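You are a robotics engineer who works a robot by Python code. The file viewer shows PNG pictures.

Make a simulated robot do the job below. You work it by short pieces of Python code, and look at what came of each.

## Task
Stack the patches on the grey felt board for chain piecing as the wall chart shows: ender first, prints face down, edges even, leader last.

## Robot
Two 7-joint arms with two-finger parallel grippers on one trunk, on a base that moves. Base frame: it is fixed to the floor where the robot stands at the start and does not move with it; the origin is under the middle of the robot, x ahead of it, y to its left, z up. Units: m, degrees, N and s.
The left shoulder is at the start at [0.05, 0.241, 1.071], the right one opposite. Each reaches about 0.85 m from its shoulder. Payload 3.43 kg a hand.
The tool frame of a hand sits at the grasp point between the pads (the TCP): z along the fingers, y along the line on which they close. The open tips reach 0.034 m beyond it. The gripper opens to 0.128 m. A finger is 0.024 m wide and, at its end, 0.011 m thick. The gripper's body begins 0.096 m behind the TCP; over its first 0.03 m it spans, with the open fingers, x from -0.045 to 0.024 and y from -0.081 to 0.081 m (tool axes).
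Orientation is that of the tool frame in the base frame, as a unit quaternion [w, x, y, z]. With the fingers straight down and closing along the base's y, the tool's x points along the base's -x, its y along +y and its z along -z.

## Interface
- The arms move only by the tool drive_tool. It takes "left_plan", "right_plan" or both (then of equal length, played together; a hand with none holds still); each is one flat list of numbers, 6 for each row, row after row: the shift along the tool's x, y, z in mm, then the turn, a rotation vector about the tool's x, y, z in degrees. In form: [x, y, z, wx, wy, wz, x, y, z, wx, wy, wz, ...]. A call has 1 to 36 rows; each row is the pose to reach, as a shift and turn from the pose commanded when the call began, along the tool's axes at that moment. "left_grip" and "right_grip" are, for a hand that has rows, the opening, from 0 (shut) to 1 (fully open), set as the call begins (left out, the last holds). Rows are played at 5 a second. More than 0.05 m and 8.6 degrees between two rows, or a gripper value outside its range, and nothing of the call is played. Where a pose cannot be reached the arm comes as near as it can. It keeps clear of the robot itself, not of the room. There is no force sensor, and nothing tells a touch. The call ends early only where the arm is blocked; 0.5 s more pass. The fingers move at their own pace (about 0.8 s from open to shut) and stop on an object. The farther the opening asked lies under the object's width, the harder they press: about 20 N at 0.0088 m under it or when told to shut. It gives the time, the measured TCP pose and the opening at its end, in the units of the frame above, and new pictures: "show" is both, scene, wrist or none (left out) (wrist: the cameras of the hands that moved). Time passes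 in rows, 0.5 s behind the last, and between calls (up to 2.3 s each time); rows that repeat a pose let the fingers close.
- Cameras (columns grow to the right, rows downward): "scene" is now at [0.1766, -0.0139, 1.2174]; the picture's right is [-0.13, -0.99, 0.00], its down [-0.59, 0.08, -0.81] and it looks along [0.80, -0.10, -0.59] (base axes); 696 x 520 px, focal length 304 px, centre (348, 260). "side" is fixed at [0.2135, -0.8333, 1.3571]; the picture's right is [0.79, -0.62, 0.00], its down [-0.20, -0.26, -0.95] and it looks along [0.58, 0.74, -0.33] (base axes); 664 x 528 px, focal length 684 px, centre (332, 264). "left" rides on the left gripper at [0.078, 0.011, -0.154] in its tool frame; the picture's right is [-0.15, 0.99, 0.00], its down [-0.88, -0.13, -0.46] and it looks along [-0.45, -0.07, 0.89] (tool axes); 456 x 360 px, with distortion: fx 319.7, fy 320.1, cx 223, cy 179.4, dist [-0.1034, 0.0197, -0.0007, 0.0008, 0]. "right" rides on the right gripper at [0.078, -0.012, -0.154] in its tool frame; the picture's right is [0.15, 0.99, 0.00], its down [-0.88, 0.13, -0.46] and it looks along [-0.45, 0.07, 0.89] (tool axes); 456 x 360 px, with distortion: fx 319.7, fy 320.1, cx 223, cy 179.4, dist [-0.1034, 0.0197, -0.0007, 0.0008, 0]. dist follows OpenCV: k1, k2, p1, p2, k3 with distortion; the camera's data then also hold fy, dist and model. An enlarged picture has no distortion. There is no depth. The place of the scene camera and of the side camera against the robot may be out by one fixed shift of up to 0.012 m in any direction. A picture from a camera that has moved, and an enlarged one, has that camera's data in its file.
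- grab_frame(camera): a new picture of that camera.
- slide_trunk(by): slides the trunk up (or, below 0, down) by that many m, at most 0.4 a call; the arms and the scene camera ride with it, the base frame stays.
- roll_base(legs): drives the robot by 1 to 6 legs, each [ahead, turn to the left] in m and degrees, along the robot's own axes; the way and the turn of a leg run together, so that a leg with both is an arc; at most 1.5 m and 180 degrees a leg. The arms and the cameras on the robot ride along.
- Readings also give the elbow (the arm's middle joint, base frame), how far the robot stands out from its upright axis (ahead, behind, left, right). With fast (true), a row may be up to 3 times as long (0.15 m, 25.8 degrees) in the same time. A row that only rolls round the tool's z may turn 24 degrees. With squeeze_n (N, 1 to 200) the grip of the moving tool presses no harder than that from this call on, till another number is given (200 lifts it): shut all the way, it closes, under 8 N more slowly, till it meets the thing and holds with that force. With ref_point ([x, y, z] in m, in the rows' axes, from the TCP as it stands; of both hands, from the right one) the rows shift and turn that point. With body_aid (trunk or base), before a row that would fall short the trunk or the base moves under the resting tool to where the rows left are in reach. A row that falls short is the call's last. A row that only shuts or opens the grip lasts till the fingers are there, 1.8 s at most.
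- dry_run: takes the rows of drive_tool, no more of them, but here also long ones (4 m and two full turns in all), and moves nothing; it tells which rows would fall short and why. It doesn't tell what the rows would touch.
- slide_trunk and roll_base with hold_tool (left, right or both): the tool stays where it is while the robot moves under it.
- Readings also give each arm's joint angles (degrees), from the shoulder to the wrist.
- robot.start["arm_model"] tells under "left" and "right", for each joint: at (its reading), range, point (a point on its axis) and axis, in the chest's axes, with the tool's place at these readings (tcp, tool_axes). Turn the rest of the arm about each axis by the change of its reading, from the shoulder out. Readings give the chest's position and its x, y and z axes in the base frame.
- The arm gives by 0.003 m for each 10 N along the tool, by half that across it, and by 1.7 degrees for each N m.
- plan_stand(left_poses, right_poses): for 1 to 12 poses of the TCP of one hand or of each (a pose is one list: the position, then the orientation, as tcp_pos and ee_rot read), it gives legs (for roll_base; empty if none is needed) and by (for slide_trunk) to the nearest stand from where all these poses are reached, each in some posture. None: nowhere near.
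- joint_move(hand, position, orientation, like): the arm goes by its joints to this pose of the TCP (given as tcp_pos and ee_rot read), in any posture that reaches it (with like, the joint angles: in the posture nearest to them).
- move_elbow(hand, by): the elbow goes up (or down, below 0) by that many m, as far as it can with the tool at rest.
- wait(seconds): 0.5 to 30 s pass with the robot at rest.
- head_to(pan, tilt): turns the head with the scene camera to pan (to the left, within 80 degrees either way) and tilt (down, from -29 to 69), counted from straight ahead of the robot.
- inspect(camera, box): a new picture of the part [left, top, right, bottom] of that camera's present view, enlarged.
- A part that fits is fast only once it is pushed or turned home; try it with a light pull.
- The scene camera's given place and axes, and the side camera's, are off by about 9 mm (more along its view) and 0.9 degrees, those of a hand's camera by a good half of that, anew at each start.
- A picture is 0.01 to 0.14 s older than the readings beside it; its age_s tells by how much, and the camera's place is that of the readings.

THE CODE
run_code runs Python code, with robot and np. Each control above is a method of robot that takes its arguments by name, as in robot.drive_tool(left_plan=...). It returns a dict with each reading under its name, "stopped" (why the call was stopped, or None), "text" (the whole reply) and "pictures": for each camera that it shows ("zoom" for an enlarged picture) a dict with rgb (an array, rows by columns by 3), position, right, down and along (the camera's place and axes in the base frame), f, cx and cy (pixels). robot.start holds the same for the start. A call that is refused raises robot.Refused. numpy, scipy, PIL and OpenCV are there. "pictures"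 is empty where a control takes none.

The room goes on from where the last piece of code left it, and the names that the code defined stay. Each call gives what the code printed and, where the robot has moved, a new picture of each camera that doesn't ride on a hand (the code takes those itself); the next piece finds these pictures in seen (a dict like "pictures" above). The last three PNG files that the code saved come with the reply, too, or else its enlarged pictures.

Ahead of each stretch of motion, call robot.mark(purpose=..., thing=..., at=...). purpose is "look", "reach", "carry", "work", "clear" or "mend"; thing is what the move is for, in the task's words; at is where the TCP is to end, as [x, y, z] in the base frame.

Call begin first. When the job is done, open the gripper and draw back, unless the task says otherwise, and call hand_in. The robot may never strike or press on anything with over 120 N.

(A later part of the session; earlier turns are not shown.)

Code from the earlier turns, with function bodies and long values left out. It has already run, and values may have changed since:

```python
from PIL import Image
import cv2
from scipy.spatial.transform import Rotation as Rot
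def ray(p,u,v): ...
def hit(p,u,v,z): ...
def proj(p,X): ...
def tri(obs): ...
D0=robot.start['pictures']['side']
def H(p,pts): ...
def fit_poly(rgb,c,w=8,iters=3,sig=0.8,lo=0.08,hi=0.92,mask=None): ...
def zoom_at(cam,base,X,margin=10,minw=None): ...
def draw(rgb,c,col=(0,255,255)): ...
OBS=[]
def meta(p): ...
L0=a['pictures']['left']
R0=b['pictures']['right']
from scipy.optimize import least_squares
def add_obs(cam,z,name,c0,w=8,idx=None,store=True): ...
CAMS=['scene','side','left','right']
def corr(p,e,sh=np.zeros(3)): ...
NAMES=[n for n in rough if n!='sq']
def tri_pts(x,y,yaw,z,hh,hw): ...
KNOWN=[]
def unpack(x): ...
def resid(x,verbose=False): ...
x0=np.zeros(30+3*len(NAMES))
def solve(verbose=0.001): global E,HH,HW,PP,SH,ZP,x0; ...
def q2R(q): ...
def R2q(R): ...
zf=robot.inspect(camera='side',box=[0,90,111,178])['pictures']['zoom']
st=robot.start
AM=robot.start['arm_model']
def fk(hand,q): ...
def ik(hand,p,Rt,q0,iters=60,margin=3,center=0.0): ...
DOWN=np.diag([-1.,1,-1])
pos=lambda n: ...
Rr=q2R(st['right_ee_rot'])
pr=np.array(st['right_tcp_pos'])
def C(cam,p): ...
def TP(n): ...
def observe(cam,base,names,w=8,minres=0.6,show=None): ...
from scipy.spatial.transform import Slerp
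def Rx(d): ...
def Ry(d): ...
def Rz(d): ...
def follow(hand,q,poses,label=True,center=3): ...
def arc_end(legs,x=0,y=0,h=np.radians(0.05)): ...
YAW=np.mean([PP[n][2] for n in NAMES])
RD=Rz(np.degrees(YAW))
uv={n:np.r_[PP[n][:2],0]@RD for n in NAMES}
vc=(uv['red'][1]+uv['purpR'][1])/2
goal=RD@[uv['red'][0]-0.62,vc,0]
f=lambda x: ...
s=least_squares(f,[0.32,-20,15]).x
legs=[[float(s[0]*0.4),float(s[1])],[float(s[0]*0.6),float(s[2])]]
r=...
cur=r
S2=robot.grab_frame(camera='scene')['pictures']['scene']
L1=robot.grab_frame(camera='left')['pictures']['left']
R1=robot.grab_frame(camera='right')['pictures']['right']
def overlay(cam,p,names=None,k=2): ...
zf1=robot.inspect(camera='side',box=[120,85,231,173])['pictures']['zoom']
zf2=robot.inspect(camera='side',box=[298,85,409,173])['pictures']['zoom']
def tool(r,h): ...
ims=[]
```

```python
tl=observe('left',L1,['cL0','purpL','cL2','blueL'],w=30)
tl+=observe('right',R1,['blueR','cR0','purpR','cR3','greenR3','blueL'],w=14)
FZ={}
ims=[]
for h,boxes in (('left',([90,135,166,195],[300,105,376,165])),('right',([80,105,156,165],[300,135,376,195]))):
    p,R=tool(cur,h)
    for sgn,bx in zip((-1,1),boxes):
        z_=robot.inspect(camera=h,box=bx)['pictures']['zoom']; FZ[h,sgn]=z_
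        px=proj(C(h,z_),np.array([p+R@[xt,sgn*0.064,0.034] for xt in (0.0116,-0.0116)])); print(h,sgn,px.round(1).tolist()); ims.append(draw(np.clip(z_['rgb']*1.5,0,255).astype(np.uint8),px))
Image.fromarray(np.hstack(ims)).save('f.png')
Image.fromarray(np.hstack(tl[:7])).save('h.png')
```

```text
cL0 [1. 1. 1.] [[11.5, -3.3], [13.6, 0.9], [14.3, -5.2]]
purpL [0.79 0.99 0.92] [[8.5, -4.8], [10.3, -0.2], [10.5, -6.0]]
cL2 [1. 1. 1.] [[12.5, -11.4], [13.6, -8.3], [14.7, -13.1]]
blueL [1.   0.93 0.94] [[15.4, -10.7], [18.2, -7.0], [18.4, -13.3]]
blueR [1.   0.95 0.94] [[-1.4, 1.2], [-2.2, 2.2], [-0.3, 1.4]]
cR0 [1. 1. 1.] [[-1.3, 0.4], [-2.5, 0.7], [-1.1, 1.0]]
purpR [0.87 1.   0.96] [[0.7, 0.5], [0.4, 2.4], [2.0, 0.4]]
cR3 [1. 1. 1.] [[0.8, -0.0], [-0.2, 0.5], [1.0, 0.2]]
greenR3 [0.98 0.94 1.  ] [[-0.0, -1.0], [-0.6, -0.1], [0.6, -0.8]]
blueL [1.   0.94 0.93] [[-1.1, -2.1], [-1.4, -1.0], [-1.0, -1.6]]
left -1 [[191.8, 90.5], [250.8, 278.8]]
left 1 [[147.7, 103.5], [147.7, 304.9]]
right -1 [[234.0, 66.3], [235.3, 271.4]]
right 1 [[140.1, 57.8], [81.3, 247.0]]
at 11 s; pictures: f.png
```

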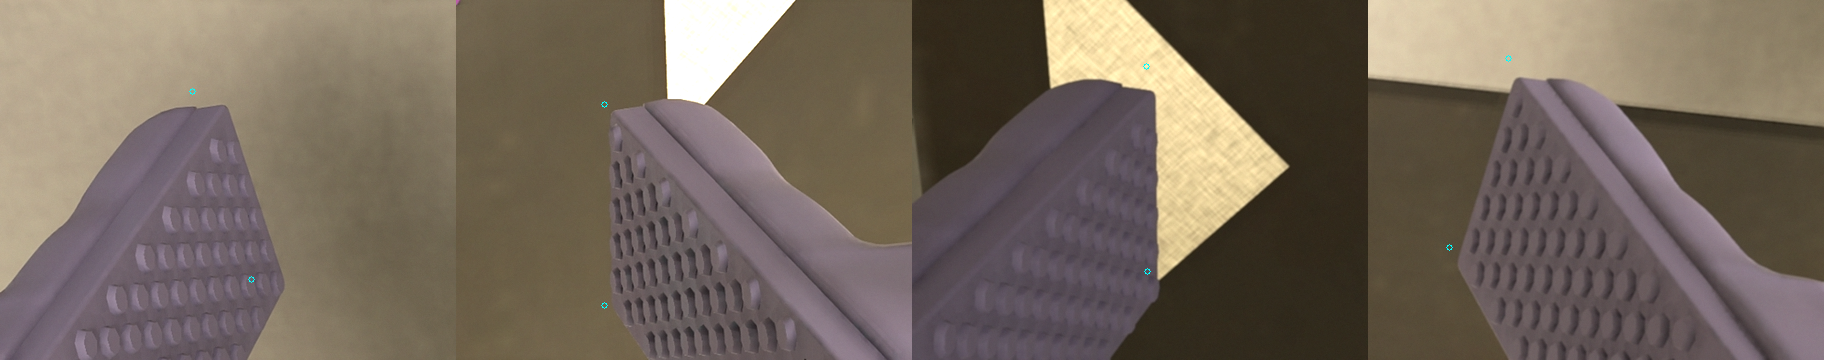

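```python
def camR(p):
    R=np.stack([p['right'],p['down'],p['along']],1); U_,_,Vt=np.linalg.svd(R); return U_@Vt
MOUNT={}
for h,ps in (('left',[(st,L0),(cur,L1)]),('right',[(st,R0),(cur,R1)])):
    ms=[]
    for rr,pc in ps:
        p,R=tool(rr,h); ms.append((R.T@(pc['position']-p),R.T@camR(pc))); print(h,ms[-1][0].round(4),Rot.from_matrix(ms[-1][1]).as_euler('xyz',degrees=True).round(2))
    MOUNT[h]=(np.mean([m[0] for m in ms],0),Rot.from_matrix([m[1] for m in ms]).mean().as_matrix())
KNOWN.clear()
KNOWN.append(('side',meta(zf),pr+Rr@[0,0.064,0.034],np.array([177.3,340.5]),0.0006))
for z_,h,uv_ in ((zf1,'left',(234,380.5)),(zf2,'right',(133,304))):
    p,R=tool(cur,h); KNOWN.append(('side',meta(z_),p+R@[0,0.064,0.034],np.array(uv_,float),0.0006))
FT={('left',-1):((226,103),(285,287)),('left',1):((155,111),(154,303)),('right',-1):((243,90),(247,292)),('right',1):((148,76),(89,267))}
for (h,sgn),c in FT.items():
    p,R=tool(cur,h)
    for xt,uv_ in zip((0.0116,-0.0116),c): KNOWN.append((h,meta(FZ[h,sgn]),p+R@[xt,sgn*0.064,0.034],np.array(uv_,float),0.0006))
def solve2(verbose=0.0008,sp=0.0005,sr=0.08):
    global x0,E,ZP,HH,HW,SH,PP,VIEW
    keys=[]; 
    def vid(cam,m):
        k=(cam,tuple(np.round(m['position'],4)),tuple(np.round(m['along'],4)))
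        if k not in keys: keys.append(k)
        return keys.index(k)
    ob=[o for o in OBS if o[2] in NAMES]
    rows=[(o[0],o[1],o[4],0.0004,vid(o[0],o[1]) if o[0]!='side' else -1) for o in ob]+[(k[0],k[1],k[3],k[4],-1) for k in KNOWN]
    ci=np.array([CAMS.index(r_[0]) for r_ in rows]); vi=np.array([r_[4] for r_ in rows]); sg=np.array([r_[3] for r_ in rows])
    Pc=np.array([r_[1]['position'] for r_ in rows]); Rc=np.array([camR(r_[1]) for r_ in rows])
    nn=np.array([(r_[2]-[r_[1]['cx'],r_[1]['cy']])/[r_[1]['f'],r_[1].get('fy',r_[1]['f'])] for r_ in rows])
    ni=np.array([NAMES.index(o[2]) for o in ob]); ki=np.array([o[3] for o in ob]); XK=np.array([k[2] for k in KNOWN]); n0=len(x0); nv=len(keys)
    pri=np.concatenate([np.r_[np.full(3,np.radians(0.6*k)),np.array([0.006,0.006,0.012])*k] for k in (1,1,0.55,0.55)])
    def res(x,raw=False):
        Ee=x[:24].reshape(4,6); z,hh,hw=x[24:27]; sh=x[27:30]; P=x[30:n0].reshape(-1,3); Vw=np.vstack([x[n0:].reshape(-1,6),np.zeros(6)])
        loc=np.array([[0,hh/2],[-hw,-hh/2],[hw,-hh/2]])[ki]; c,s=np.cos(P[ni,2]),np.sin(P[ni,2])
        X=np.vstack([np.c_[P[ni,0]+c*loc[:,0]-s*loc[:,1],P[ni,1]+s*loc[:,0]+c*loc[:,1],np.full(len(ni),z)],XK])
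        e=Ee[ci]+Vw[vi]; Y=np.einsum('nji,nj->ni',Rc,X-Pc-(ci==0)[:,None]*sh)-e[:,3:]
        Y=Rot.from_rotvec(-e[:,:3]).apply(Y); r_=Y[:,:2]-nn*Y[:,2:]
        if raw: return r_
        return np.r_[(r_/sg[:,None]).ravel(),x[:24]/pri,sh/0.005,(Vw[:-1]/np.r_[np.full(3,np.radians(sr)),np.full(3,sp)]).ravel()]
    s=least_squares(res,np.r_[x0,np.zeros(6*nv)],loss='soft_l1',f_scale=2,x_scale=0.001); x0=s.x[:n0]
    E,ZP,HH,HW,SH,PP=unpack(x0); Cv=np.sqrt(np.diag(np.linalg.inv(s.jac.T@s.jac))); rr=res(s.x,True)
    VIEW={k:s.x[n0+6*i:n0+6*i+6] for i,k in enumerate(keys)}
    for i,r_ in enumerate(rows):
        if np.abs(rr[i]).max()>verbose: print(r_[0],ob[i][2:4] if i<len(ob) else 'known',(rr[i]*1000).round(2))
    for c in CAMS: print(c,np.degrees(E[c][:3]).round(2),(E[c][3:]*1000).round(1))
    for k,v_ in list(VIEW.items())[-8:]: print('  view',k[0],np.degrees(v_[:3]).round(2),(v_[3:]*1000).round(1))
    print('z,hh,hw %.4f %.4f %.4f'%(ZP,HH,HW),'sd',Cv[24:27].round(4),'sh',SH.round(4),'sd patch0',Cv[30:33].round(4),'rms mm %.3f'%(1000*np.sqrt(np.mean(rr**2))))
solve2()
YAW=np.mean([PP[n][2] for n in NAMES]); RD=Rz(np.degrees(YAW)); U=RD[:,0]; V=RD[:,1]
for n in NAMES: print(n,(np.r_[PP[n][:2],0]@RD).round(4),np.degrees(PP[n][2]).round(2))
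```

```text
left [ 0.0773  0.0111 -0.1527] [-2.713e+01  3.000e-02  9.832e+01]
left [ 0.0758  0.0108 -0.1534] [-2.701e+01 -4.000e-02  9.835e+01]
right [ 0.0773 -0.0135 -0.1528] [-2.713e+01 -5.000e-02  8.176e+01]
right [ 0.0767 -0.0112 -0.1514] [-2.720e+01 -1.000e-02  8.161e+01]
side known [-0.29 -1.01]
scene [ 0.28  0.95 -0.4 ] [11.3  4.9 23.5]
side [-0.26  0.47  0.04] [ 4.1  5.2 -0.8]
left [-0.67 -0.54  0.42] [-0.4 -2.6 -6.5]
right [-0.37 -0.07  0.17] [ 0.9  1.3 -0.5]
  view scene [-0.    0.01  0.  ] [ 0.  -0.1  0.1]
  view right [ 0.01  0.03 -0.07] [0.2 0.1 0.1]
  view scene [ 0.01  0.01 -0.  ] [ 0.  -0.1 -0. ]
  view scene [-0.01 -0.   -0.  ] [-0.   0.2 -0. ]
  view left [-0.05 -0.06  0.01] [-0.3  0.2 -0.5]
  view right [-0.07  0.    0.09] [ 0.2  0.3 -0.1]
z,hh,hw 0.9512 0.0624 0.0624 sd [0.0007 0.0001 0.0001] sh [-0.0009 -0.0054 -0.0006] sd patch0 [0.0012 0.0012 0.0038] rms mm 0.130
red [0.9409 0.287  0.    ] -4.84
cL3 [0.9409 0.1972 0.    ] -4.89
goldL [0.9409 0.1072 0.    ] -4.84
cL2 [0.8011 0.1971 0.    ] -4.85
blueL [0.801  0.1073 0.    ] -4.81
cL1 [0.6613 0.287  0.    ] -4.86
purpL [0.6613 0.1972 0.    ] -4.8
cL0 [0.6613 0.1073 0.    ] -4.84
greenR3 [ 0.9407 -0.1923  0.    ] -4.8
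cR3 [ 0.9406 -0.2822  0.    ] -4.79
purpR [ 0.9407 -0.372   0.    ] -4.83
cR0 [ 0.8009 -0.1924  0.    ] -4.81
blueR [ 0.8009 -0.2822  0.    ] -4.82
cR2 [ 0.8008 -0.3721  0.    ] -4.82
greenR1 [ 0.6611 -0.1923  0.    ] -4.81
goldR [ 0.6611 -0.2822  0.    ] -4.84
cR1 [ 0.6611 -0.3721  0.    ] -4.82
at 11 s; pictures: none, as the robot has not moved
```

```python
MS={'left':[],'right':[]}
def learn_mount(rr,h,pc):
    p,R=tool(rr,h); MS[h].append((R.T@(pc['position']-p),R.T@camR(pc)))
for h,ps in (('left',[(st,L0),(cur,L1)]),('right',[(st,R0),(cur,R1)])):
    for rr,pc in ps: learn_mount(rr,h,pc)
def mount(h):
    o='right' if h=='left' else 'left'; M=np.diag([1.,-1,1]); Mc=np.diag([-1.,1,1])
    ps=[m[0] for m in MS[h]]+[M@m[0] for m in MS[o]]; Rs=[m[1] for m in MS[h]]+[M@m[1]@Mc for m in MS[o]]
    return np.mean(ps,0),Rot.from_matrix(Rs).mean().as_matrix()
print(mount('left'),mount('right'))
def tool_from_cam(h,pc):
    mp,mR=mount(h); R=camR(pc)@mR.T; return pc['position']-R@mp,R
def pose_now(h):
    pc=robot.grab_frame(camera=h)['pictures'][h]; return tool_from_cam(h,pc)
CMD={h:pose_now(h) for h in ('left','right')}
print(CMD)
def dense(start,wps,blend=0.04):
    # wps: (p,R[,blend]); corners are rounded
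    P=[start]+[(np.array(w[0],float),w[1]) for w in wps]; B=[0]+[w[2] if len(w)>2 else blend for w in wps]
    def L(a,b): return max(np.linalg.norm(b[0]-a[0]),np.degrees(Rot.from_matrix(a[1].T@b[1]).magnitude())*ROTW(a[1],b[1]))
    def mix(a,b,s): return (a[0]+(b[0]-a[0])*s,a[1]@Rot.from_rotvec(Rot.from_matrix(a[1].T@b[1]).as_rotvec()*s).as_matrix())
    out=[P[0]]; prev=P[0]
    for i in range(1,len(P)):
        if i<len(P)-1 and B[i]>0:
            l1,l2=max(L(P[i-1],P[i]),1e-6),max(L(P[i],P[i+1]),1e-6)
            a=mix(P[i],P[i-1],min(B[i]/l1,1.0 if i==1 else 0.5)); b=mix(P[i],P[i+1],min(B[i]/l2,1.0 if i==len(P)-2 else 0.5))
            out+=[mix(prev,a,s) for s in np.linspace(0,1,30)[1:]]
            out+=[mix(mix(a,P[i],s),mix(P[i],b,s),s) for s in np.linspace(0,1,30)[1:]]; prev=b
        else:
            out+=[mix(prev,P[i],s) for s in np.linspace(0,1,30)[1:]]; prev=P[i]
    s=np.r_[0,np.cumsum([L(out[i],out[i+1]) for i in range(len(out)-1)])]
    return out,s,mix
def ROTW(Ra,Rb): return 0.045/8.0
def path(start,wps,vmax=0.042,acc=0.016,n=None,blend=0.04):
    out,s,mix=dense(start,wps,blend); S=s[-1]
    def prof(n): return np.minimum(np.minimum(np.arange(n)+0.6,n-np.arange(n)-0.5)*acc,vmax)
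    k=1
    while prof(k).sum()<S: k+=1
    if n is not None: k=max(k,n)
    v=prof(k); t=np.cumsum(v)/v.sum()*S; rows=[]
    for x in t:
        i=min(max(np.searchsorted(s,x),1),len(s)-1); rows.append(mix(out[i-1],out[i],np.clip((x-s[i-1])/max(s[i]-s[i-1],1e-12),0,1)))
    rows[-1]=out[-1]
    return rows
def flat(h,rows):
    p0,R0_=CMD[h]; o=[]
    for p,R in rows: o+=list(R0_.T@(p-p0)*1000)+list(np.degrees(Rot.from_matrix(R0_.T@R).as_rotvec()))
    return [round(float(x),3) for x in o]
def dry(**k):
    n=max(len(v) for v in k.values())
    r=robot.dry_run(**{h+'_plan':flat(h,v+[v[-1]]*(n-len(v))) for h,v in k.items()}); print(r['text']); return r
ACT={}; PIC={}
def go(left=None,right=None,lg=None,rg=None,quiet=False,**kw):
    global cur
    k={h:v for h,v in (('left',left),('right',right)) if v}; n=max(len(v) for v in k.values())
    args={h+'_plan':flat(h,v+[v[-1]]*(n-len(v))) for h,v in k.items()}
    if lg is not None: args['left_grip']=float(lg/0.128)
    if rg is not None: args['right_grip']=float(rg/0.128)
    cur=robot.drive_tool(show='wrist',**args,**kw)
    for h,v in k.items():
        pc=cur['pictures'][h]; PIC[h]=pc; learn_mount(cur,h,pc); ACT[h]=tool_from_cam(h,pc); CMD[h]=v[-1]
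        if not quiet: print(h,'t',cur['t'],'pos uv',(ACT[h][0]@RD).round(4),'err mm',((ACT[h][0]-v[-1][0])@RD*1000).round(1),'deg',np.degrees(Rot.from_matrix(ACT[h][1]@v[-1][1].T).as_rotvec()@RD).round(2),'open',cur[h+'_opening'],'q',cur[h+'_joint angles'],'elb z',cur[h+'_elbow'][2])
    if cur['stopped']:
        print('STOPPED',cur['stopped'],cur['text'])
        for h in k: CMD[h]=ACT[h]
        raise RuntimeError('stopped')
    return cur
RV=RD@DOWN
def W(u,v,z): return RD@np.array([u,v,z])
def G(n,dz=0): return np.array([*PP[n][:2],ZP-0.0015+0.034+dz])
rowsL=path(CMD['left'],[(G('red',0.10),RV,0.08),(G('red',0.02),RV)]); print(len(rowsL))
dry(left=rowsL+[(G('red',0),RV)])
dry(right=path(CMD['right'],[(G('purpR',0.10),RV,0.08),(G('purpR',0.0),RV)]))
```

```text
(array([ 0.07676112,  0.01166604, -0.15256637]), array([[-1.44798456e-01, -8.80665283e-01, -4.51067696e-01],
       [ 9.89461153e-01, -1.28960707e-01, -6.58465020e-02],
       [-1.81280824e-04, -4.55848435e-01,  8.90057398e-01]])) (array([ 0.07676112, -0.01166604, -0.15256637]), array([[ 1.44798456e-01, -8.80665283e-01, -4.51067696e-01],
       [ 9.89461153e-01,  1.28960707e-01,  6.58465020e-02],
       [ 1.81280824e-04, -4.55848435e-01,  8.90057398e-01]]))
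{'left': (array([0.64499026, 0.06460761, 1.21117359]), array([[-9.92260226e-01,  1.24175725e-01, -1.84238382e-04],
       [ 1.24175794e-01,  9.92257029e-01, -2.52220646e-03],
       [-1.30384987e-04, -2.52556310e-03, -9.99996802e-01]])), 'right': (array([ 0.68035689, -0.28446011,  1.26831151]), array([[-0.99194926,  0.12658701,  0.0035197 ],
       [ 0.1265941 ,  0.99195284,  0.00186957],
       [-0.00325471,  0.0023001 , -0.99999206]]))}
13
every row is in reach
right hand would fall short: row 10, 11, 12, 13 (row 10: joint 7 at its end (1 is at the shoulder); short by 0.008 m and 0.0 degrees; another posture of the arm reaches the last pose; with body_aid the robot looks for a place from which the rows are in reach)
at 11 s; pictures: scene, side
```

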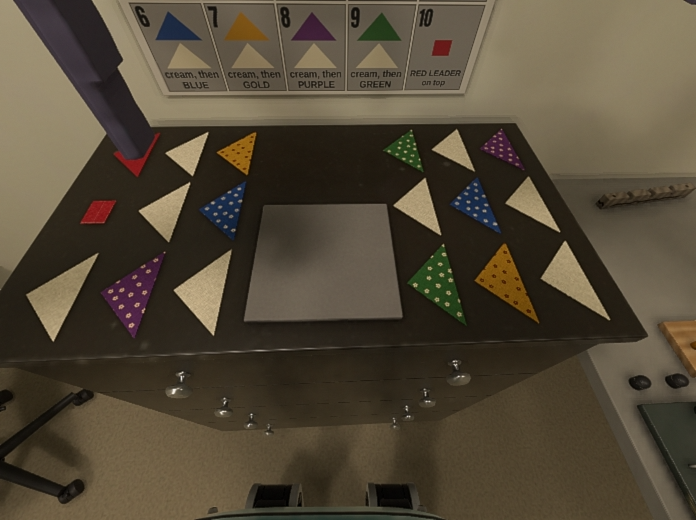

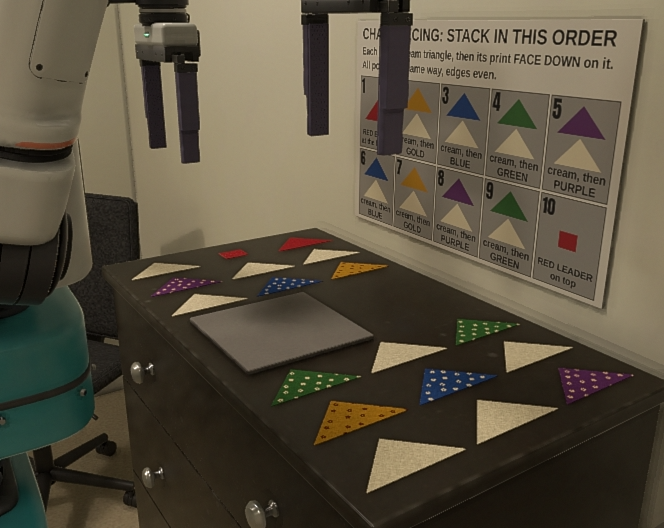

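```python
def mark(purpose,thing,at): robot.mark(purpose=purpose,thing=thing,at=[round(float(v),4) for v in at])
mark('reach','red ender',G('red'))
go(left=path(CMD['left'],[(G('red',0.10),RV,0.08),(G('red',0.010),RV)]),lg=0.078)
print(cur['left_tcp_pos'],cur['left_ee_rot'],cur['chest position'],cur['robot x, y, heading'])
def fingers(h,pose=None,op=None):
    p,R=pose or ACT[h]; op=cur[h+'_opening'] if op is None else op
    return np.array([p+R@[xt,s*op/2,0.034] for s in (-1,1) for xt in (0.0116,-0.0116)])
def view(cam,X,pts=None,margin=15,gain=1.0):
    base={'side':D0}.get(cam) or robot.grab_frame(camera=cam)['pictures'][cam]
    z=zoom_at(cam,C(cam,base),X,margin=margin); im=np.clip(z['rgb']*gain,0,255).astype(np.uint8)
    if pts is not None: im=draw(im,proj(C(cam,z),pts))
    return z,im
def show(ims,name='v.png'):
    h=max(i.shape[0] for i in ims); Image.fromarray(np.hstack([cv2.resize(i,(int(i.shape[1]*h/i.shape[0]),h),interpolation=cv2.INTER_CUBIC) for i in ims])).save(name)
X=np.vstack([TP('red'),fingers('left')])
vs=[view(c,X,X) for c in ('left','scene','side')]
show([v[1] for v in vs])
```

```text
left t 13.8 pos uv [0.9398 0.2889 0.9941] err mm [-1.1  1.9  0.4] deg [ 0.01  0.03 -0.05] open 0.0783 q [100.7, 29.6, -115.1, 39.8, 111.2, -84.9, 9.6] elb z 1.2471
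[0.9615, 0.2079, 0.9939] [-0.001, 0.042, 0.999, 0.0] [0.2983, -0.0697, 1.2065] [0.2997, -0.0701, -7.3]
at 14 s; pictures: scene, side
```

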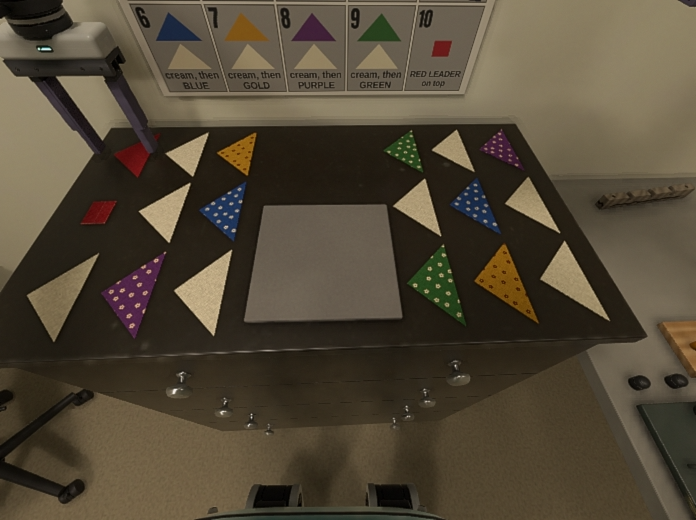

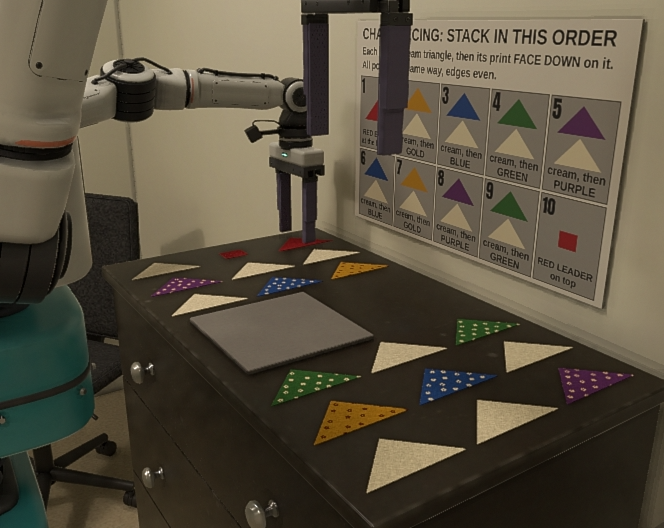

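```python
def show(ims,name='v.png'):
    h=max(i.shape[0] for i in ims); im=np.hstack([cv2.resize(i,(int(i.shape[1]*h/i.shape[0]),h),interpolation=cv2.INTER_CUBIC) for i in ims])
    if im.shape[1]>1990: im=cv2.resize(im,(1990,int(h*1990/im.shape[1])),interpolation=cv2.INTER_AREA)
    Image.fromarray(im).save(name)
show([v[1] for v in vs])
show([overlay('left',PIC['left'],k=3)],'h.png')
```

```text
at 14 s; pictures: v.png, h.png
```

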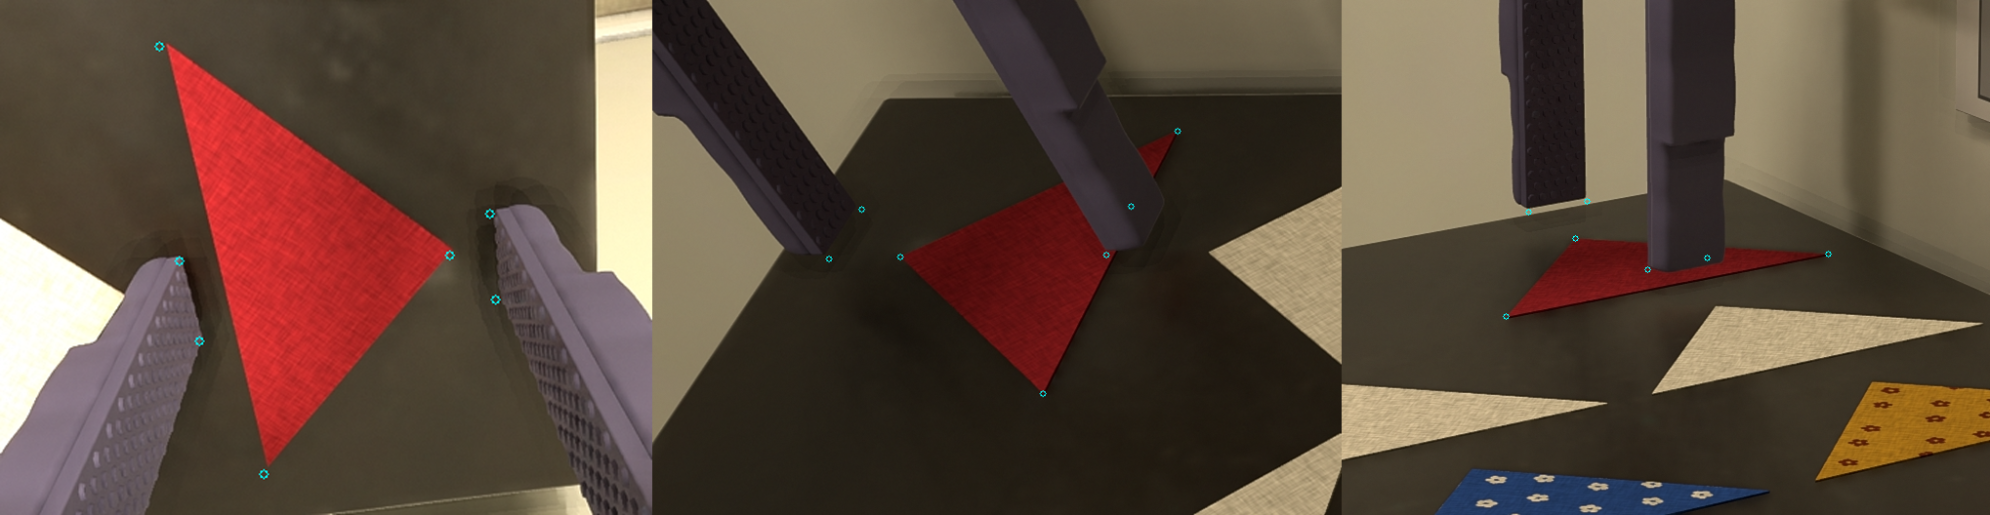

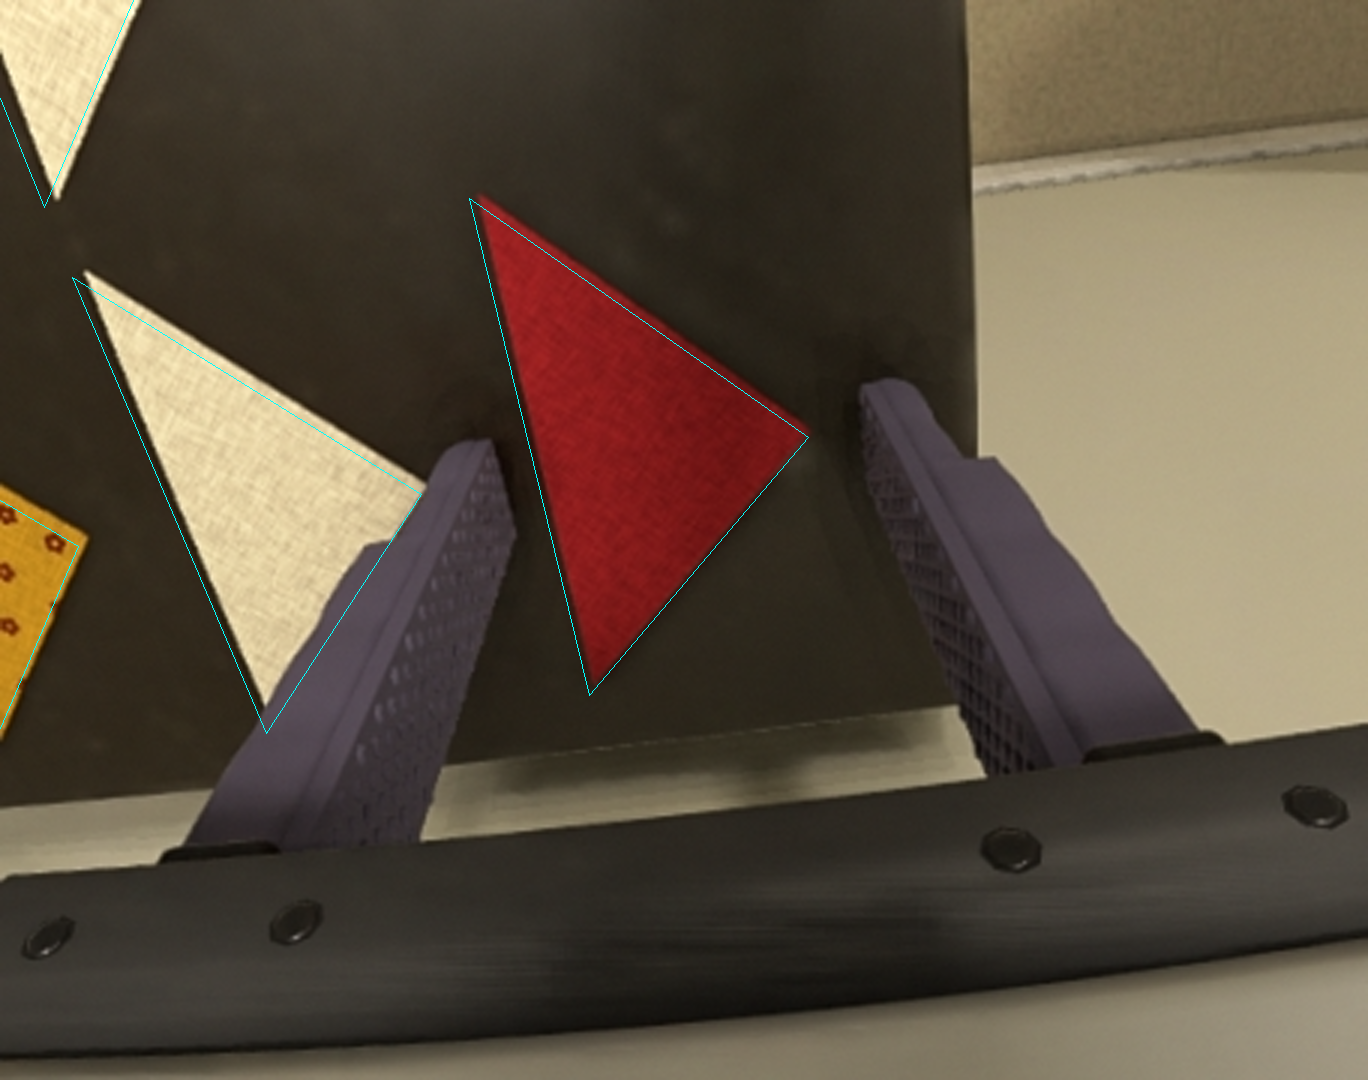

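```python
tl=observe('left',PIC['left'],['red'],w=12)
FOBS=[]  # cam, meta, hand, hand-cam meta, point in tool, uv, sigma
FOBS.append(('side',meta(zf),'right',meta(R0),[0,0.064,0.034],(177.3,340.5),0.0005))
FOBS.append(('side',meta(zf1),'left',meta(L1),[0,0.064,0.034],(234,380.5),0.0005))
FOBS.append(('side',meta(zf2),'right',meta(R1),[0,0.064,0.034],(133,304),0.0005))
for (h,sgn),c in FT.items():
    for xt,uv_ in zip((0.0116,-0.0116),c): FOBS.append((h,meta(FZ[h,sgn]),h,meta(FZ[h,sgn]),[xt,sgn*0.064,0.034],uv_,0.0004))
def rebuild():
    KNOWN.clear()
    for cam,m,h,hm,pt,uv_,sg in FOBS:
        p,R=tool_from_cam(h,hm); KNOWN.append((cam,m,p+R@pt,np.array(uv_,float),sg))
rebuild(); solve2(0.0005)
for n in ('red','cR1'): print(n,(np.r_[PP[n][:2],0]@RD).round(4),np.degrees(PP[n][2]).round(2))
F=fingers('left')
vs=[view(c,F[2:],F,gain=1.8,margin=5) for c in ('left','scene','side')]
show([v[1] for v in vs]); print([proj(C(c,v[0]),F[2:]).round(1).tolist() for c,v in zip(('left','scene','side'),vs)])
```

```text
red [1. 1. 1.] [[2.3, -4.1], [5.2, -3.0], [3.0, -5.2]]
right ('cL0', 2) [ 0.36 -0.54]
left ('red', 2) [-0.05  0.62]
side known [-0.03 -0.56]
side known [ 0.73 -0.45]
scene [ 0.28  0.96 -0.38] [12.   5.1 24. ]
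side [-0.27  0.5   0.05] [3.7 5.2 0.6]
left [-0.6  -0.38  0.5 ] [-2.1 -1.3 -6.2]
right [-0.41 -0.09  0.18] [1.6 1.1 0.6]
  view scene [-0.    0.01 -0.  ] [-0.  -0.1  0.1]
  view right [-0.    0.02 -0.07] [0.1 0.2 0.1]
  view scene [ 0.02  0.01 -0.  ] [ 0.1 -0.2  0. ]
  view scene [-0.01 -0.   -0.  ] [ 0.   0.3 -0.1]
  view left [-0.02 -0.02  0.02] [-0.   0.  -0.3]
  view right [-0.06 -0.    0.1 ] [ 0.1  0.3 -0.3]
  view left [-0.05 -0.01 -0.01] [-0.1  0.5 -0.5]
z,hh,hw 0.9510 0.0623 0.0623 sd [0.0005 0.0001 0.0001] sh [-0.0001 -0.0042 -0.0006] sd patch0 [0.0007 0.0006 0.003 ] rms mm 0.128
red [0.9413 0.287  0.    ] -4.88
cR1 [ 0.6614 -0.3714  0.    ] -4.85
[[[220.6, 86.4], [234.1, 283.7]], [[332.4, 288.8], [365.0, 238.9]], [[303.2, 270.7], [363.3, 259.8]]]
at 14 s; pictures: v.png
```

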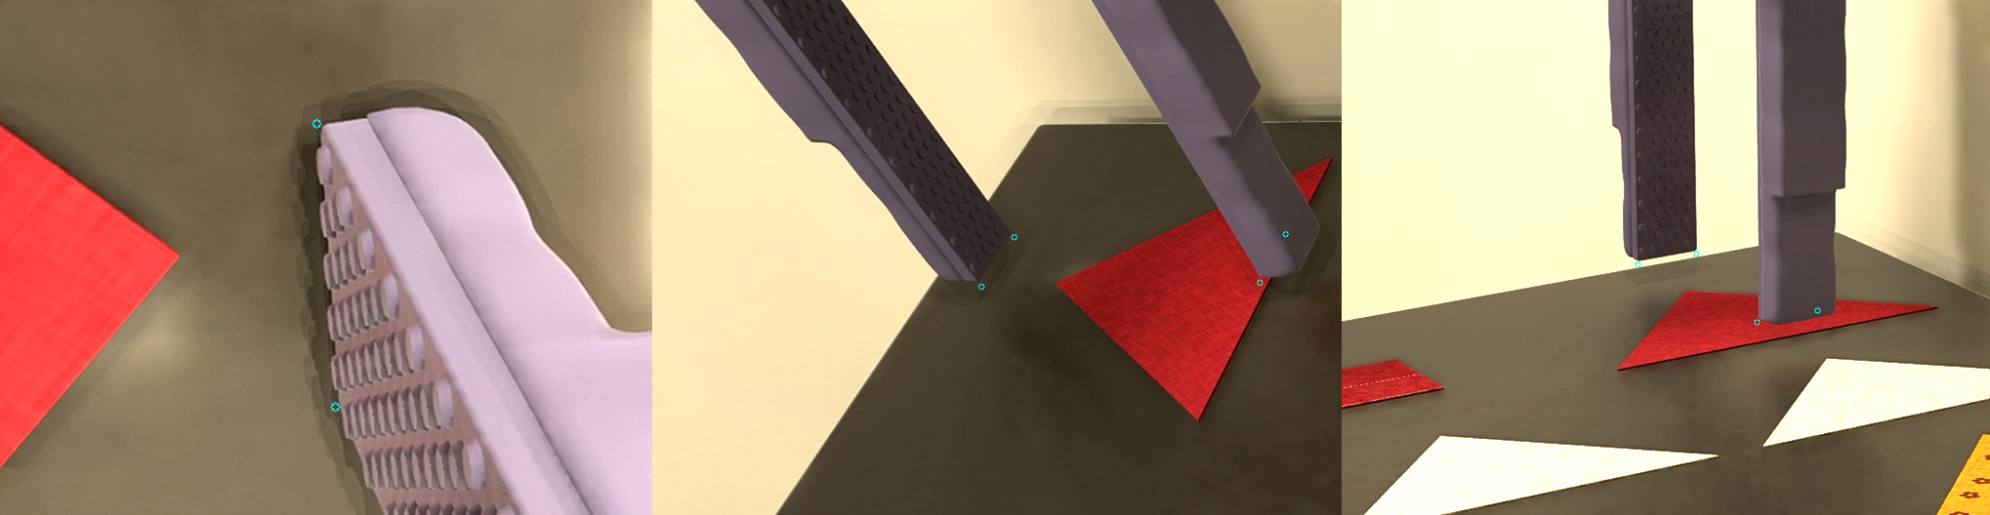

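```python
op=cur['left_opening']/2
FOBS.append(('side',meta(vs[2][0]),'left',meta(PIC['left']),[0,op,0.034],(332.8,261.5),0.0003))
FOBS.append(('scene',meta(vs[1][0]),'left',meta(PIC['left']),[0,op,0.034],(343.3,259.6),0.0003))
FOBS.append(('left',meta(vs[0][0]),'left',meta(PIC['left']),[0.0116,op,0.034],(225,87),0.0003))
def rebuild():
    KNOWN.clear()
    for cam,m,h,hm,pt,uv_,sg in FOBS:
        p,R=tool_from_cam(h,hm); pt=np.array(pt,float); pt[1]+=0.0007*np.sign(pt[1]); KNOWN.append((cam,m,p+R@pt,np.array(uv_,float),sg))
rebuild(); solve2(0.0005)
for n in ('red','cR1'): print(n,(np.r_[PP[n][:2],0]@RD).round(4),np.degrees(PP[n][2]).round(2))
# patch thickness from the side camera
z=zoom_at('side',C('side',D0),TP('cR1')[1:2],margin=5); print(z['f'],proj(C('side',z),TP('cR1')[1:2]),proj(C('side',z),TP('cR1')[1:2]-[0,0,0.0015]))
c=proj(C('side',z),TP('cR1')[1:2])[0].astype(int)
im=np.clip(z['rgb'][c[1]-60:c[1]+30,c[0]-20:c[0]+130]*1.6,0,255).astype(np.uint8)
show([cv2.resize(im,None,fx=8,fy=8,interpolation=cv2.INTER_NEAREST)])
```

```text
side known [ 0.59 -0.69]
side known [ 0.95 -0.73]
side known [-0.83 -0.51]
scene [ 0.26  1.   -0.39] [11.   4.6 23.7]
side [-0.29  0.49  0.07] [ 4.   5.4 -1.7]
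left [-0.48 -0.48  0.47] [-1.7 -0.8 -7.5]
right [-0.28 -0.16  0.18] [ 1.8  1.7 -0.8]
  view scene [ 0.01 -0.01 -0.  ] [-0.1 -0.1  0.1]
  view right [ 0.01  0.02 -0.06] [0.1 0.1 0.2]
  view scene [ 0.03 -0.02  0.01] [-0.  -0.1 -0.1]
  view scene [ 0.01 -0.03 -0.  ] [ 0.   0.1 -0.1]
  view left [-0.02 -0.03  0.01] [-0.  0. -0.]
  view right [-0.07 -0.03  0.09] [-0.   0.3  0.1]
  view left [-0.04 -0.02 -0.01] [-0.2  0.3 -0.2]
z,hh,hw 0.9505 0.0625 0.0624 sd [0.0004 0.0001 0.0001] sh [-0.0016 -0.0056 -0.0013] sd patch0 [0.0005 0.0005 0.0029] rms mm 0.135
red [0.9411 0.2867 0.    ] -4.89
cR1 [ 0.6609 -0.3726  0.    ] -4.85
4104.4 [[334.01618266 319.09967718]] [[333.83539886 327.34155202]]
at 14 s; pictures: v.png
```

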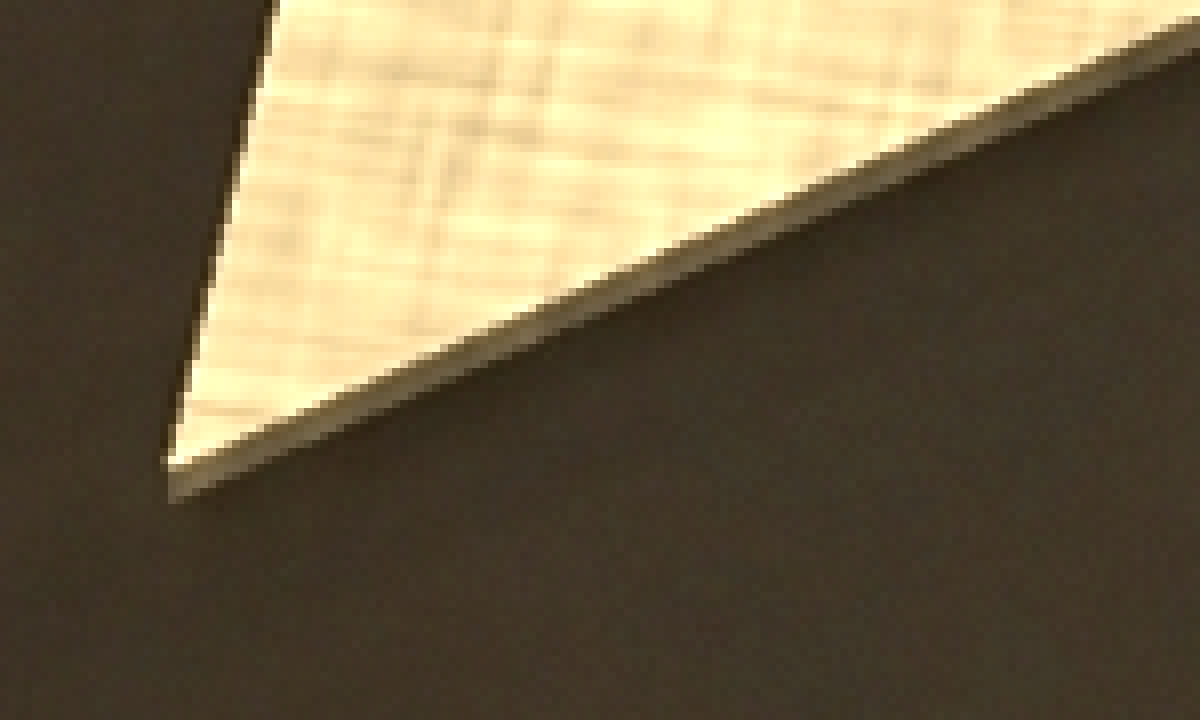

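```python
YAW=np.mean([PP[n][2] for n in NAMES]); RD=Rz(np.degrees(YAW)); U=RD[:,0]; V=RD[:,1]; RV=RD@DOWN
TH=0.001
def G(n,dz=0): return np.array([*PP[n][:2],ZP-TH+0.034+dz])
def sync(h): ACT[h]=pose_now(h); CMD[h]=ACT[h]
sync('left')
go(left=[(G('red',0.004),RV),(G('red',0.0005),RV),(G('red',-0.0008),RV)])
print(cur['left_tcp_pos'],ACT['left'][0],G('red'))
F=fingers('left'); X=np.vstack([TP('red'),F])
vs=[view(c,X if c=='left' else np.vstack([F,TP('red')[:1]]),X,gain=1.6,margin=5) for c in ('left','scene','side')]
show([v[1] for v in vs])
```

```text
left t 14.7 pos uv [0.9428 0.285  0.9843] err mm [ 1.9 -2.3  1.5] deg [ 0.01 -0.11  0.06] open 0.0782 q [99.4, 29.1, -114.8, 39.3, 110.9, -83.9, 9.7] elb z 1.2438
[0.9643, 0.2043, 0.9842] [0.96357798 0.20404124 0.98425045] [0.96185564 0.20653983 0.98354873]
at 15 s; pictures: scene, side, v.png
```

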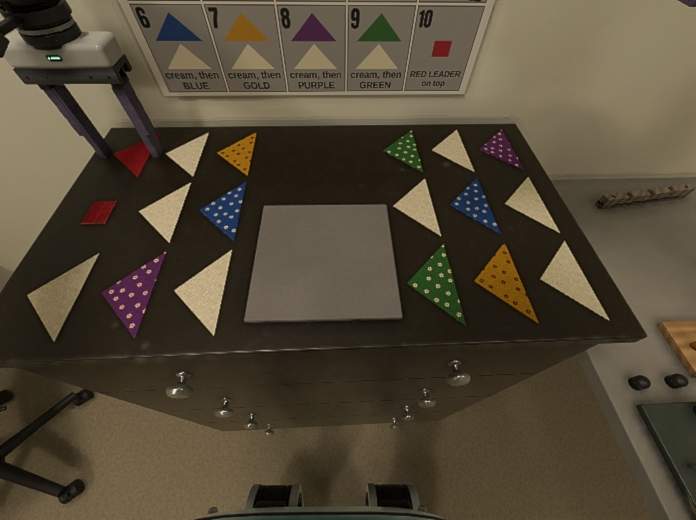

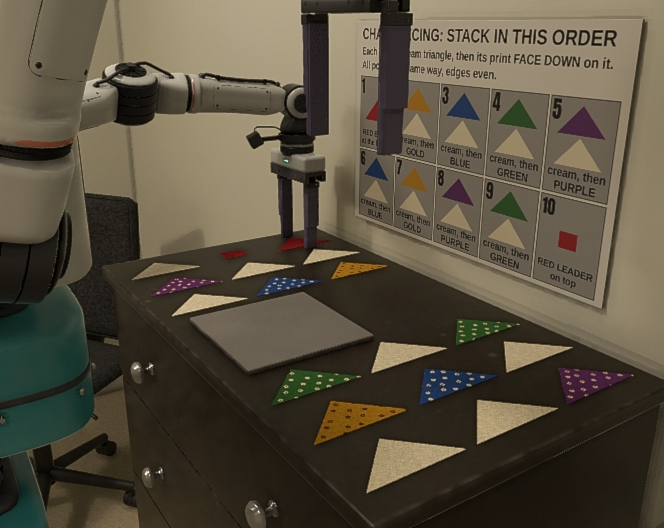

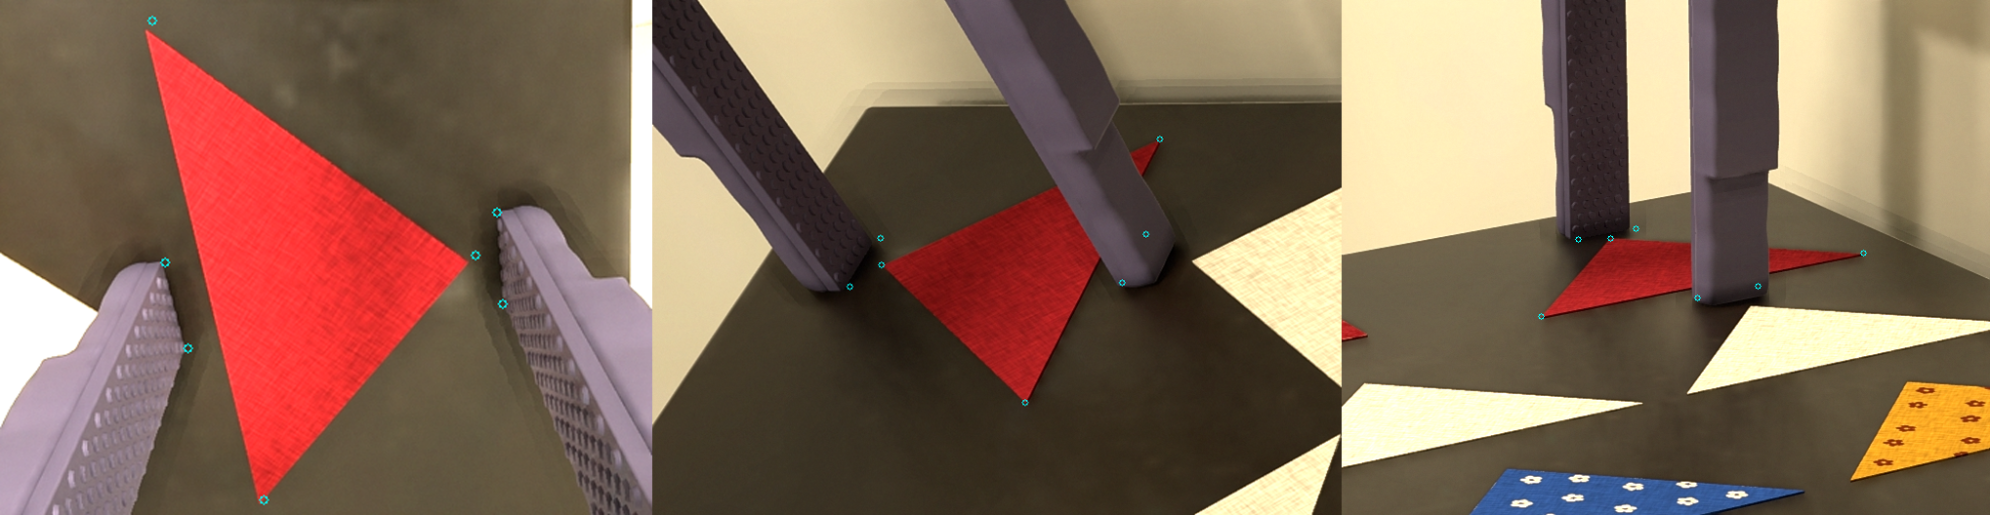

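```python
zl=vs[0][0]
def cam_at(h,z,pose):
    mp,mR=mount(h); q=dict(z); R=pose[1]@mR; q['position']=pose[0]+pose[1]@mp; q['right'],q['down'],q['along']=R.T
    return corr(q,E[h])
c,res=fit_poly(zl['rgb'],proj(cam_at('left',zl,CMD['left']),TP('red')),w=10,iters=4); print(res)
def locate(h,z,c,X,R):
    f=lambda p:(proj(cam_at(h,z,(p,R)),X)-c).ravel()
    s=least_squares(f,CMD[h][0],x_scale=0.001); return s.x,s.fun
for R in (CMD['left'][1],ACT['left'][1]):
    p,e=locate('left',zl,c,TP('red'),R); print((p-G('red'))@RD*1000,e.round(1))
F=fingers('left',(p,RV),cur['left_opening']+0.0014)
ims=[]
for cam,v in zip(('scene','side'),vs[1:]):
    z=v[0]; px=proj(C(cam,z),F); c0=px[2:].mean(0).astype(int); k=6
    im=cv2.resize(np.clip(z['rgb'][c0[1]-60:c0[1]+40,c0[0]-70:c0[0]+70]*2.5,0,255).astype(np.uint8),None,fx=k,fy=k,interpolation=cv2.INTER_CUBIC)
    ims.append(draw(im,(px-[c0[0]-70,c0[1]-60]+0.5)*k-0.5)); print(c0,px[2:])
show(ims)
```

```text
[np.float64(1.0), np.float64(1.0), np.float64(1.0)]
[ 0.5813516  -0.53237667  0.74026952] [-0.3 -0.3  0.2 -0.  -0.   0.4]
[ 0.52180608 -0.54340483  0.65728431] [-0.2 -0.1  0.3 -0.1 -0.2  0.3]
[203 268] [[188.3907693  292.8203826 ]
 [219.54257584 243.29584931]]
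[264 238] [[234.23461502 243.97940666]
 [294.02811645 232.87799857]]
at 15 s; pictures: v.png
```

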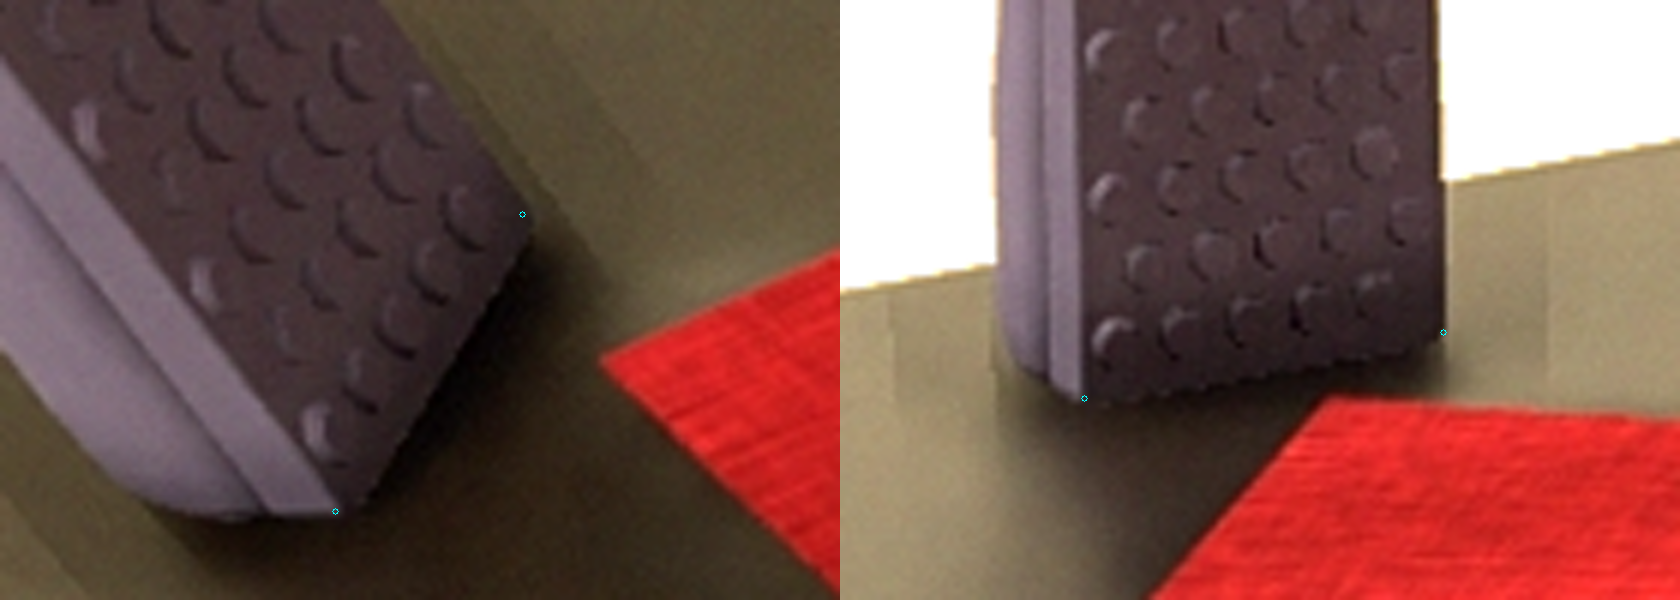

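```python
ob=[o for o in OBS if o[0]=='left' and o[2]=='red']
p1,e=locate('left',ob[0][1],np.array([o[4] for o in ob]),TP('red'),RV); p2,_=locate('left',zl,c,TP('red'),RV)
a1=tool_from_cam('left',ob[0][1])[0]
print((p1-G('red'))@RD*1000,e.round(1)); print('moved',(p2-p1)@RD*1000,'asked',(CMD['left'][0]-a1)@RD*1000)
print([ (m[0]*1000).round(1).tolist() for m in MS['left']])
```

```text
[-1.12684999  1.90561845 11.5951025 ] [-0.2 -0.2  0.1  0.   0.1  0.2]
moved [  1.70820159  -2.43799512 -10.85483299] asked [  1.15058705  -2.17492966 -11.31463968]
[[77.3, 11.1, -152.7], [75.8, 10.8, -153.4], [78.0, 12.7, -152.6], [77.8, 11.7, -152.7]]
at 15 s; pictures: none, as the robot has not moved
```

```python
p=CMD['left'][0]-[0,0,0.0007]
go(left=[(p,RV)],lg=0.059,squeeze_n=6)
X=np.vstack([TP('red'),fingers('left',(G('red'),RV))])
vs=[view(c_,X,None,gain=1.5,margin=10) for c_ in ('left','scene','side')]
c,res=fit_poly(vs[0][0]['rgb'],proj(cam_at('left',vs[0][0],(p2,RV)),TP('red')),w=8,iters=4)
p3,e=locate('left',vs[0][0],c,TP('red'),RV); print((p3-G('red'))@RD*1000,e.round(1))
show([v[1] for v in vs])
```

```text
left t 16.4 pos uv [0.9429 0.2846 0.9849] err mm [ 2.1 -2.7  2.8] deg [ 0.01 -0.33  0.12] open 0.0579 q [99.5, 29.5, -114.7, 39.9, 110.7, -83.6, 10.0] elb z 1.2474
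[ 0.70476776 -2.53927928  1.0079447 ] [-0.3  0.2  1.1 -0.5 -1.2  0.4]
at 16 s; pictures: scene, side, v.png
```

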